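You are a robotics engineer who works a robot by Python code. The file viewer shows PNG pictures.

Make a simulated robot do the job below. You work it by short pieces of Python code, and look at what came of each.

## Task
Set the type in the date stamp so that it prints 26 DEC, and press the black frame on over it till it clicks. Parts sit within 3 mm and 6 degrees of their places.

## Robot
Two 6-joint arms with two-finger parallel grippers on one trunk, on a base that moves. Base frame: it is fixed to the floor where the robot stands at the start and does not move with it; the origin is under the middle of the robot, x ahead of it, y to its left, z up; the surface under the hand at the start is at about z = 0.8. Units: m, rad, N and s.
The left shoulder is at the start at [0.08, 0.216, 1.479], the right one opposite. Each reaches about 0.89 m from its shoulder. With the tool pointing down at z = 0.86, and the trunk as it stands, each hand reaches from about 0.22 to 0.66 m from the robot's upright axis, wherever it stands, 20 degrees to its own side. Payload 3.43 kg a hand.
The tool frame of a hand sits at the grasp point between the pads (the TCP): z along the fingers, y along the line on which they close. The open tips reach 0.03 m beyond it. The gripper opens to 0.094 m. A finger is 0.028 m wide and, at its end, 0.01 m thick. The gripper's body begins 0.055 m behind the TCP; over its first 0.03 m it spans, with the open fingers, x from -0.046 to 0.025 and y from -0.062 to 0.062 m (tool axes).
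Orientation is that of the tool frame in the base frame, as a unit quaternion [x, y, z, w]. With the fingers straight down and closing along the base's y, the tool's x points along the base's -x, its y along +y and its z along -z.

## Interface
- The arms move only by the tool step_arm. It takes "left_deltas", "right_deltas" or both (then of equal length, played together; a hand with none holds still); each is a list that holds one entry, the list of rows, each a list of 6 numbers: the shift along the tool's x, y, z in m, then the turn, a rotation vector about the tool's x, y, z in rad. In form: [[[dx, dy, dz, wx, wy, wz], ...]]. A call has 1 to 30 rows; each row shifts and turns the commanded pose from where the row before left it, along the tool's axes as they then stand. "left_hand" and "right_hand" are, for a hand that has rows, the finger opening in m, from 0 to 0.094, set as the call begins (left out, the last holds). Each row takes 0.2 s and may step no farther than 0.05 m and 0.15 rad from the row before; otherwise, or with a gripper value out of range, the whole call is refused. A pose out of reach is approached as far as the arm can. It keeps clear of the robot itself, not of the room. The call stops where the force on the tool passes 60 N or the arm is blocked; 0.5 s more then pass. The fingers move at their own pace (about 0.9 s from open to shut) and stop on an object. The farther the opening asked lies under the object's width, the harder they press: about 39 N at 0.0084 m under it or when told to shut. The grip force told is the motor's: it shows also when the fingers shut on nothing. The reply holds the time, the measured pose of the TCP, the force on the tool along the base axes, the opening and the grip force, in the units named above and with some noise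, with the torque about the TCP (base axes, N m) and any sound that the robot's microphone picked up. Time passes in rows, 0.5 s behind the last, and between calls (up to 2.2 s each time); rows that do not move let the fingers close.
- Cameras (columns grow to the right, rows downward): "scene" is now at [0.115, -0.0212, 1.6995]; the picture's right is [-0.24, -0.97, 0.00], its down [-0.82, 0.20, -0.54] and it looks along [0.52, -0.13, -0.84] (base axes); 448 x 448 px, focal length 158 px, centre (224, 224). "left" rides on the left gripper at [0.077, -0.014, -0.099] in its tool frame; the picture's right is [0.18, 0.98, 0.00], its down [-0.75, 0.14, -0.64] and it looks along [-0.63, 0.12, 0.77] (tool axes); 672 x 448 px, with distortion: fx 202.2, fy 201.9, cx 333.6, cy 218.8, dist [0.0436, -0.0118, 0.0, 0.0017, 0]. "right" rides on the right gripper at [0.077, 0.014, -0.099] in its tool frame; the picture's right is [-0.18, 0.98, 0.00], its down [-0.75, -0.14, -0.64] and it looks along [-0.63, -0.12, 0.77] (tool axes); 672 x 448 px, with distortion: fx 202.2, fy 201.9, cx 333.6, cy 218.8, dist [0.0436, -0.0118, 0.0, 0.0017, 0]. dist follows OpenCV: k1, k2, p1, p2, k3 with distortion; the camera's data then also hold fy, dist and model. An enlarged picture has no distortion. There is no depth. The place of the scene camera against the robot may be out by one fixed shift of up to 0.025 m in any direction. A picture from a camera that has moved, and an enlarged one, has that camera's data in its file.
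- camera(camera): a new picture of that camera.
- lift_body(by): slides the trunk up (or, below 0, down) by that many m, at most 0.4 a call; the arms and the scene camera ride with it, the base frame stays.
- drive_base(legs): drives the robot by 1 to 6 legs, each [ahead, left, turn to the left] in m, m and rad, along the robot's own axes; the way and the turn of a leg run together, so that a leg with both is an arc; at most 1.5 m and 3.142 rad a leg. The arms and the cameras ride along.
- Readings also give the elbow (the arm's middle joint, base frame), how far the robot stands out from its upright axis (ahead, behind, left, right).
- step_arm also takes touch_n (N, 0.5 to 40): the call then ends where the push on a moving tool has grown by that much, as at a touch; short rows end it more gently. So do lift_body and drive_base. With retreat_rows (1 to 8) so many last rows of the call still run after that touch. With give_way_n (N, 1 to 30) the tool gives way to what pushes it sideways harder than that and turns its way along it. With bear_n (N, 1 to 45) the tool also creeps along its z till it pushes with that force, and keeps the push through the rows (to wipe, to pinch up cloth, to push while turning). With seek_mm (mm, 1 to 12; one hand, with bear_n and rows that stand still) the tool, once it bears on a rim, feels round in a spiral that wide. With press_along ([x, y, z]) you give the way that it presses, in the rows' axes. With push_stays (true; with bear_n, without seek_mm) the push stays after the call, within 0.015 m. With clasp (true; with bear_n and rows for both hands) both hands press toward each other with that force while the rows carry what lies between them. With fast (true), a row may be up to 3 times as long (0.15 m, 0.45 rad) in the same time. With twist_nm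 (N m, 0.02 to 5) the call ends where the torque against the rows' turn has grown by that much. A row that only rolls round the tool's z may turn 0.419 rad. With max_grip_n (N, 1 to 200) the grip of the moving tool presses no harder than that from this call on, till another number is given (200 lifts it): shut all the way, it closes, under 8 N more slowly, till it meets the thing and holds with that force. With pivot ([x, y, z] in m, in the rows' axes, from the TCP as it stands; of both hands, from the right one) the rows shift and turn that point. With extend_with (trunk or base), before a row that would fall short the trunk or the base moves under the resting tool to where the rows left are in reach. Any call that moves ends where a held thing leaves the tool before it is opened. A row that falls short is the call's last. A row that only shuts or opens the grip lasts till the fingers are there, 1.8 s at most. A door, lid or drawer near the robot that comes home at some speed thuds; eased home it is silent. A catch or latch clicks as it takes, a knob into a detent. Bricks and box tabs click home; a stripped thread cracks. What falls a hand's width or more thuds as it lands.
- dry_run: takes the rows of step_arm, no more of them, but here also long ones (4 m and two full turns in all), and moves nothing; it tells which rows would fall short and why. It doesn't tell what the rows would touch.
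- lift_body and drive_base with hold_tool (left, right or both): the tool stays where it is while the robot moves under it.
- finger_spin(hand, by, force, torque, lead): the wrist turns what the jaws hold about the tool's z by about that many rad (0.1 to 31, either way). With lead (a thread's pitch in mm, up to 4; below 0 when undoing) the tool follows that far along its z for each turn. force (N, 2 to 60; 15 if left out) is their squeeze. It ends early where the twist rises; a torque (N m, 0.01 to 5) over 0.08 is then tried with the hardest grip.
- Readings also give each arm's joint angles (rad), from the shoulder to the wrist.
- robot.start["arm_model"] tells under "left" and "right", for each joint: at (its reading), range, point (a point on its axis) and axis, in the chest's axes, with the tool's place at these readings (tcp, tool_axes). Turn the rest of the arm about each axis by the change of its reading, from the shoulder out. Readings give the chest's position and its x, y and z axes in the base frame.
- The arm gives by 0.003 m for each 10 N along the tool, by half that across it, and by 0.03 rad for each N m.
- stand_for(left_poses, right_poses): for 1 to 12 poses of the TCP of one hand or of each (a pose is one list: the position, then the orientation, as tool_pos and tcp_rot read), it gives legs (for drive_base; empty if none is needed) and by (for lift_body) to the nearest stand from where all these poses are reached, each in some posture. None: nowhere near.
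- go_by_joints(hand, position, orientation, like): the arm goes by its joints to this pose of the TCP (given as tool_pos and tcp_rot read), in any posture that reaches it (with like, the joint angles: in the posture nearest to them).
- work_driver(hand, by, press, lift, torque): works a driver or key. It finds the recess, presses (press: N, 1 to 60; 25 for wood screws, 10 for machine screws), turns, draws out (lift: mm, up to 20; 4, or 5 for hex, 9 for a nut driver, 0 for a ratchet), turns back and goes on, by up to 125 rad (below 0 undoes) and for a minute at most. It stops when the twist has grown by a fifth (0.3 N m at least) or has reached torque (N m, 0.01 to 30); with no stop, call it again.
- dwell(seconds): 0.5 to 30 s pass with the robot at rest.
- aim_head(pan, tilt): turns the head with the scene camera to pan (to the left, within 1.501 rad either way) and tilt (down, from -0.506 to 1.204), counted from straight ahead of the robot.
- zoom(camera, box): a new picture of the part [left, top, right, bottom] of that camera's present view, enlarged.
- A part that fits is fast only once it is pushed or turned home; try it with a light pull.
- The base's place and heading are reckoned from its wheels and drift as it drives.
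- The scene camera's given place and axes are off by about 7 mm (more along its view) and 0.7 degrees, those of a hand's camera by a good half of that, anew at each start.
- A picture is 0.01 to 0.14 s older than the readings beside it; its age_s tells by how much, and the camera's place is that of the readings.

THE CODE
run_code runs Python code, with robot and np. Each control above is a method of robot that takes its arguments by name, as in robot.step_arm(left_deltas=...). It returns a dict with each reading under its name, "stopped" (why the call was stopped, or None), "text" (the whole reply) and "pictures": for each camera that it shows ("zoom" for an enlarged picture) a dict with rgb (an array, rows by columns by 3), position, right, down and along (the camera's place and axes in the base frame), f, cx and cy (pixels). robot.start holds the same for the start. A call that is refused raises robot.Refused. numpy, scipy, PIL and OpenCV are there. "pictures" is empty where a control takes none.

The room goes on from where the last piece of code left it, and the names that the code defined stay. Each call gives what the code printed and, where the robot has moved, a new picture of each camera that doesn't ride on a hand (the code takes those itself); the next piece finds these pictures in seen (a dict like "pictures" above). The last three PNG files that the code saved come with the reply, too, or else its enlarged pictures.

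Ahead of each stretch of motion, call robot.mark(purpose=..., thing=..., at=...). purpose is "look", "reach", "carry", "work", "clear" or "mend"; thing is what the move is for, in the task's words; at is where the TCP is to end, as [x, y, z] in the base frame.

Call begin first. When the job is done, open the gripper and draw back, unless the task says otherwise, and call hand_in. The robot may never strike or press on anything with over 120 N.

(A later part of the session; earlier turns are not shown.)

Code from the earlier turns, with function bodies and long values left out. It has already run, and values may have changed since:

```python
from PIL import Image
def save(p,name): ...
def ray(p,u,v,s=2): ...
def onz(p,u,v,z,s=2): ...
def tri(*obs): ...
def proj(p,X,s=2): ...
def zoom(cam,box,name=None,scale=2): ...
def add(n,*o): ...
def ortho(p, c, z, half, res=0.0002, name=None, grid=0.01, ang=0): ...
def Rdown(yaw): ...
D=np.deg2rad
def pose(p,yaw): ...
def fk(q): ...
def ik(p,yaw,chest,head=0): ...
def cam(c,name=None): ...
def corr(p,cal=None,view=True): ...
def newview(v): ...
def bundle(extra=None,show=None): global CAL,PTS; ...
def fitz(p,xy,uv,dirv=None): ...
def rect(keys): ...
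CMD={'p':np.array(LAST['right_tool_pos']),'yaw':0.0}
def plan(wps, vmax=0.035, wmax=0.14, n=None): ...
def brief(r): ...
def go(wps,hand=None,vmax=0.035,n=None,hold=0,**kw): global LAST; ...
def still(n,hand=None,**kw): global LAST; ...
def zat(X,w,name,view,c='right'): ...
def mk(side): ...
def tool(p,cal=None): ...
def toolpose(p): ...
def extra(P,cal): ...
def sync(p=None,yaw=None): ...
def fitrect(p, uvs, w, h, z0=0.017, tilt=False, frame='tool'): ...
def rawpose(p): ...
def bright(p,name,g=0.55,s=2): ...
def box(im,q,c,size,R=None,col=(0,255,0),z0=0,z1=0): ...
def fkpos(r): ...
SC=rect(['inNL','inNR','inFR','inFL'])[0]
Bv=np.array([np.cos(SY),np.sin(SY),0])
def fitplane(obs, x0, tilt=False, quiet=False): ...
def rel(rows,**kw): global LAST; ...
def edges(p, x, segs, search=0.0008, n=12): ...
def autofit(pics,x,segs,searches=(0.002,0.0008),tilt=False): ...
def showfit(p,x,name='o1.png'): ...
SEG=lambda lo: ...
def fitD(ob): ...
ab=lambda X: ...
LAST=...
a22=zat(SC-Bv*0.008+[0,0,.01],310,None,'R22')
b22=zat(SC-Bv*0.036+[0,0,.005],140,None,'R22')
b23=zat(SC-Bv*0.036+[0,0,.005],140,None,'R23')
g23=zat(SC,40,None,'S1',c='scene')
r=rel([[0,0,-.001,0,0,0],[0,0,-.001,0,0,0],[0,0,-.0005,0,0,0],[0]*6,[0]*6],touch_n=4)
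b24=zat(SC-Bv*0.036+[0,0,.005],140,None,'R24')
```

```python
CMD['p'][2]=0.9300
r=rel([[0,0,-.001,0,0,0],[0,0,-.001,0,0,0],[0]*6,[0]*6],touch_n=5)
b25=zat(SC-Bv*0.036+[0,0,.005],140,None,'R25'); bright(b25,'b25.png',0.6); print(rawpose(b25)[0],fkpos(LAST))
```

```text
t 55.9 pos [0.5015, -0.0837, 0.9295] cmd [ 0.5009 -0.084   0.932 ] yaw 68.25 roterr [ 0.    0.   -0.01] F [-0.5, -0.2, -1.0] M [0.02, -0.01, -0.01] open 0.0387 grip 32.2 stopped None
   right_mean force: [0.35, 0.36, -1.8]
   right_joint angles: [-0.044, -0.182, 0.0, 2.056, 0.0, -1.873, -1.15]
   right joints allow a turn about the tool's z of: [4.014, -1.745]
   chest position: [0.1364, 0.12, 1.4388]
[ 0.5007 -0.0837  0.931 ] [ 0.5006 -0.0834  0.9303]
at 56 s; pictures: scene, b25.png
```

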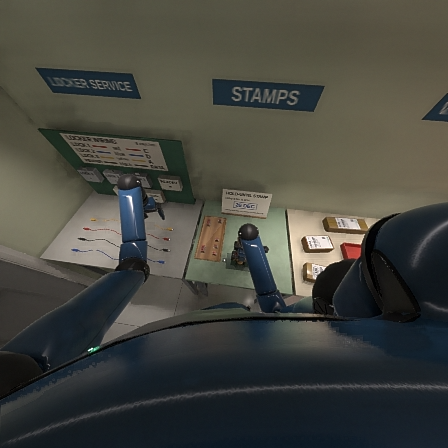

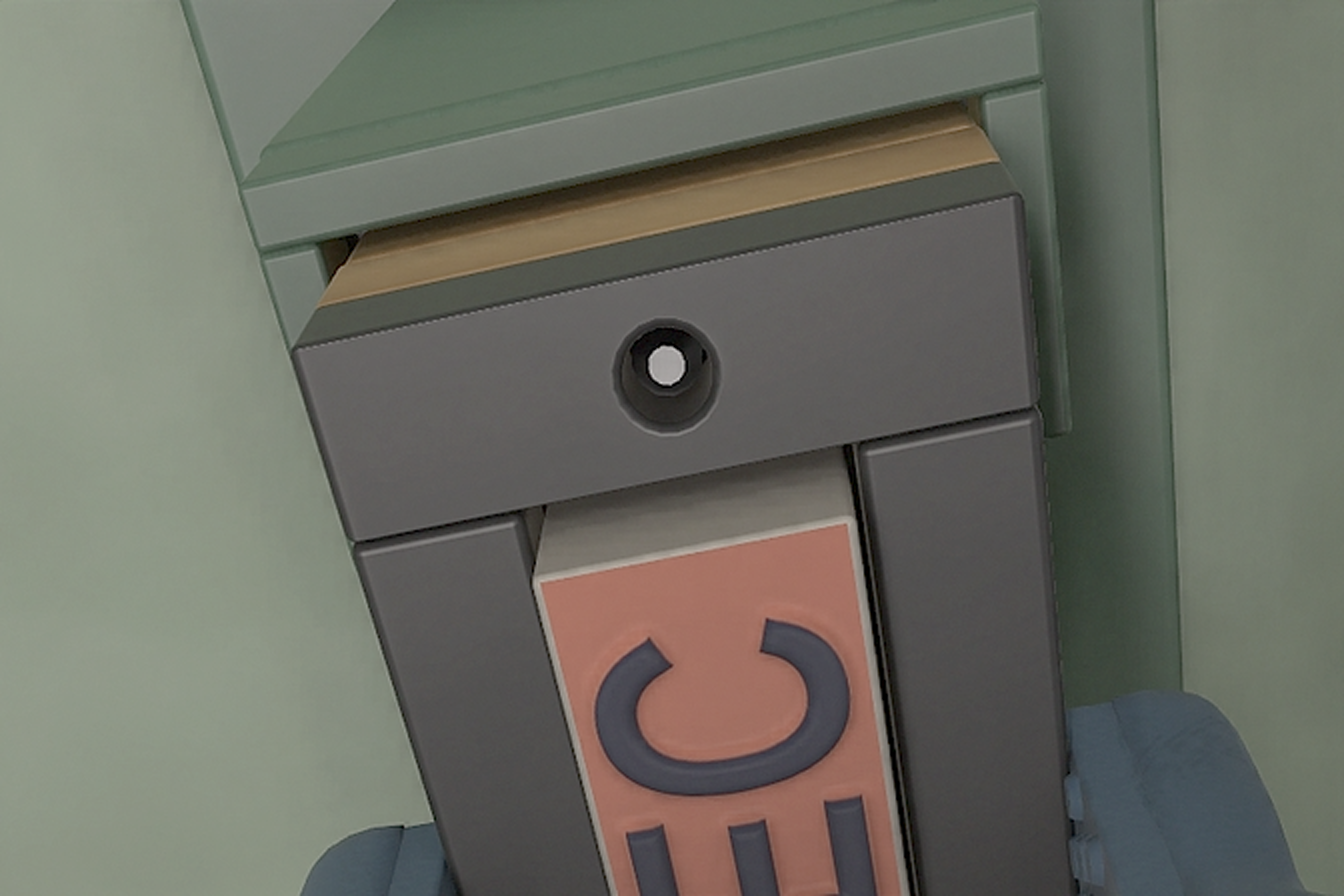

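```python
rel([[0,0,.0017,0,0,0]])
robot.mark(purpose='clear',thing='black frame',at=[0.47,-0.23,0.966])
still(1,hand=0.062)
p=CMD['p']
wp=[(p[0],p[1]-.001,0.957,CMD['yaw']),(0.492,-0.12,0.966,CMD['yaw']),(0.47,-0.23,0.966,CMD['yaw'])]
t=robot.dry_run(right_deltas=[plan(wp)[0]])['text']; print(t)
if 'every row' in t:
    go(wp,hand=0.094,vmax=0.03)
    g26=zat(SC,40,None,'S1',c='scene'); bright(g26,'g26.png',0.6)
    a26=zat(SC+[0,0,.008],112,None,'R26'); bright(a26,'a26.png',0.6)
    h26=zoom('scene',[185,185,290,290],None); bright(h26,'h26.png',0.7)
```

```text
t 56.5 pos [0.5013, -0.0837, 0.9288] cmd [ 0.5009 -0.084   0.9303] yaw 68.25 roterr [ 0.    0.   -0.01] F [-0.5, 0.9, -0.4] M [-0.03, 0.07, -0.01] open 0.0387 grip 32.2 stopped None
   right_joint angles: [-0.044, -0.182, 0.0, 2.054, -0.002, -1.871, -1.15]
   right joints allow a turn about the tool's z of: [4.014, -1.745]
   chest position: [0.1364, 0.1199, 1.4388]
t 57.3 pos [0.5017, -0.0851, 0.9288] cmd [ 0.5009 -0.084   0.9303] yaw 68.25 roterr [-0.06  0.09 -0.01] F [0.8, 0.7, 0.4] M [-0.02, 0.01, -0.03] open 0.0618 grip 0.0 stopped None
   right_mean force: [0.06, -0.18, -0.3]
   right_joint angles: [-0.044, -0.18, 0.0, 2.051, -0.002, -1.871, -1.15]
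   right joints allow a turn about the tool's z of: [4.014, -1.745]
   chest position: [0.1364, 0.1199, 1.4388]
every row is in reach
t 59.2 pos [0.47, -0.2304, 0.9659] cmd [ 0.47  -0.23   0.966] yaw 68.25 roterr [-0.06  0.09 -0.01] F [-0.1, -0.6, -0.3] M [-0.01, -0.02, 0.01] open 0.0936 grip 0.0 stopped None
   right_joint angles: [0.483, -0.15, 0.0, 2.14, 0.0, -1.99, -1.677]
   right joints allow a turn about the tool's z of: [4.538, -1.222]
   chest position: [0.1363, 0.12, 1.4388]
at 59 s; pictures: scene, g26.png, a26.png, h26.png
```

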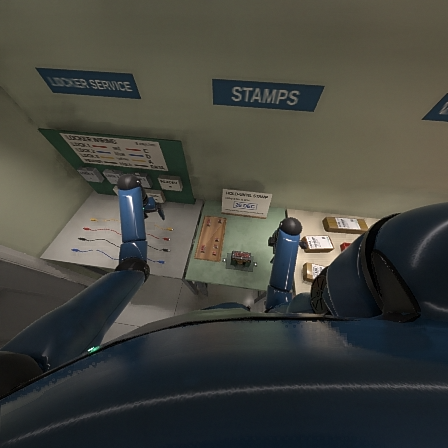

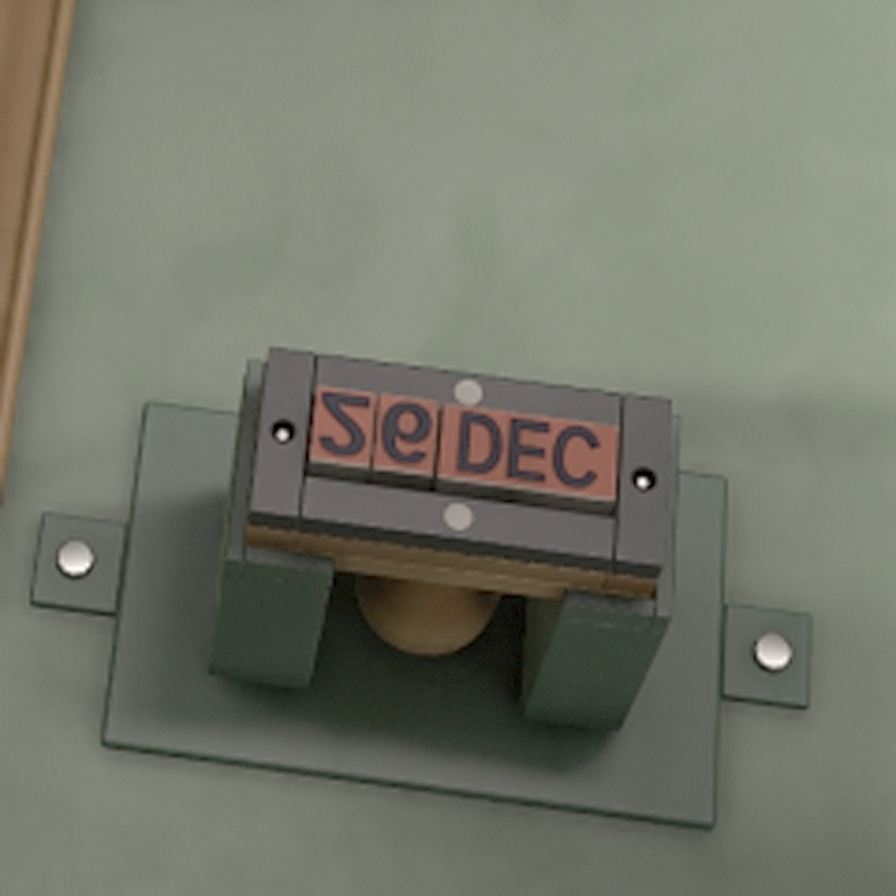

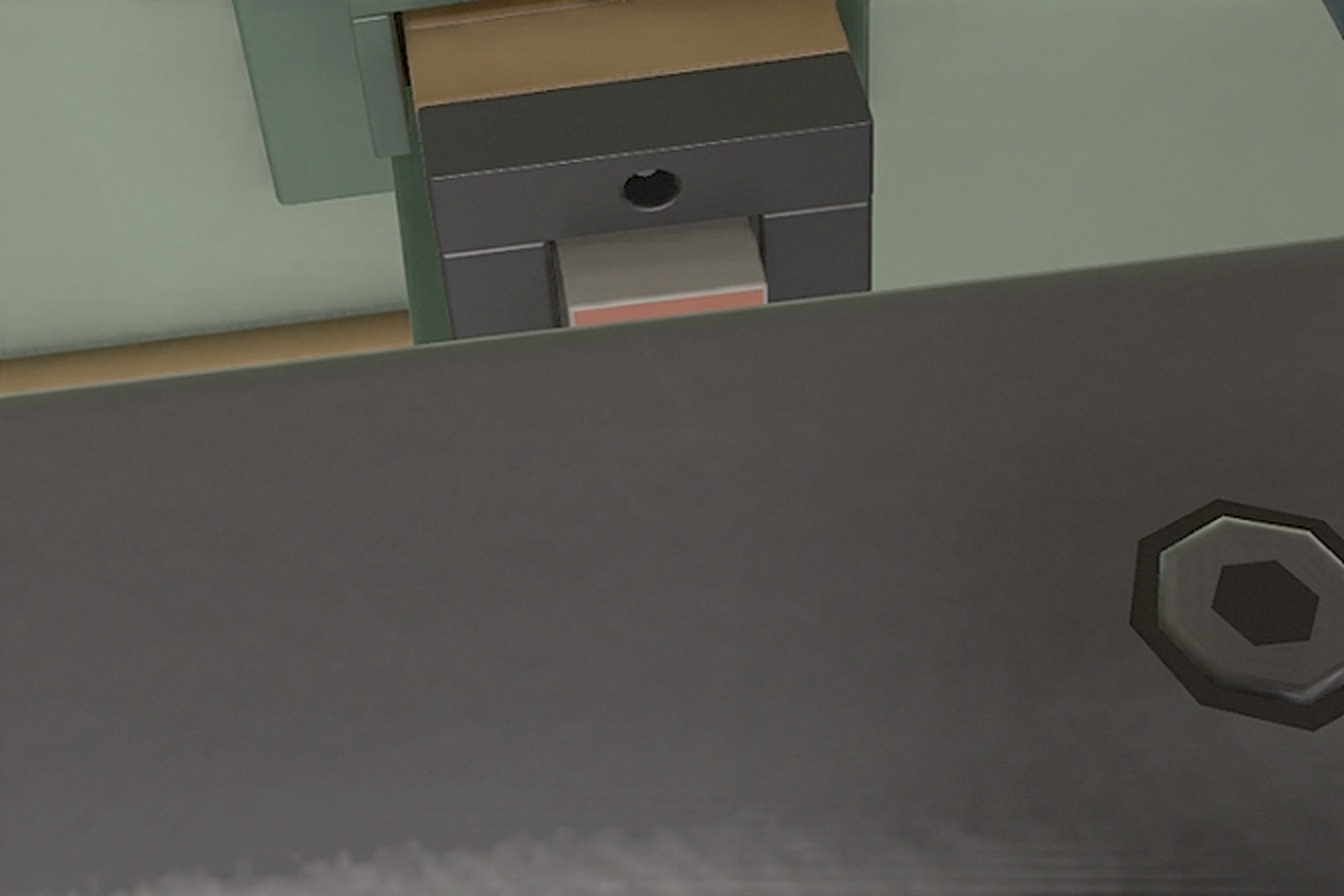

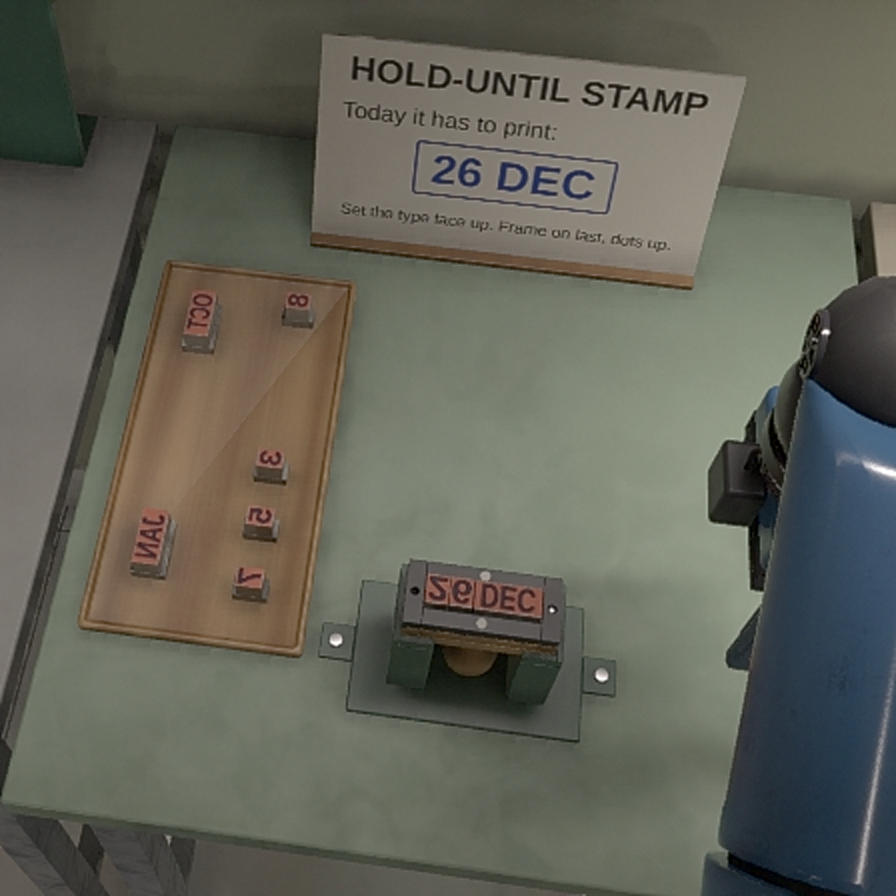

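```python
Image.fromarray(bright(g26,None,0.6)[300:640,200:740][::-1]).save('print.png')
```

```text
at 59 s; pictures: print.png
```

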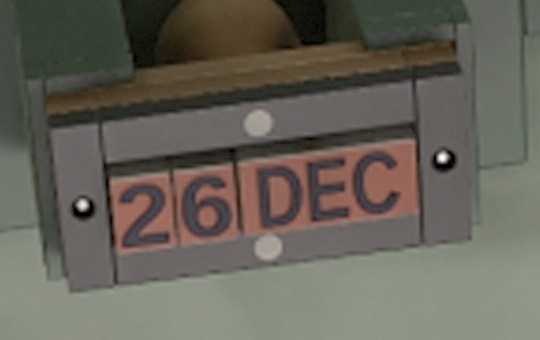

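Request:
hand_in()

```text
Handed in.
```

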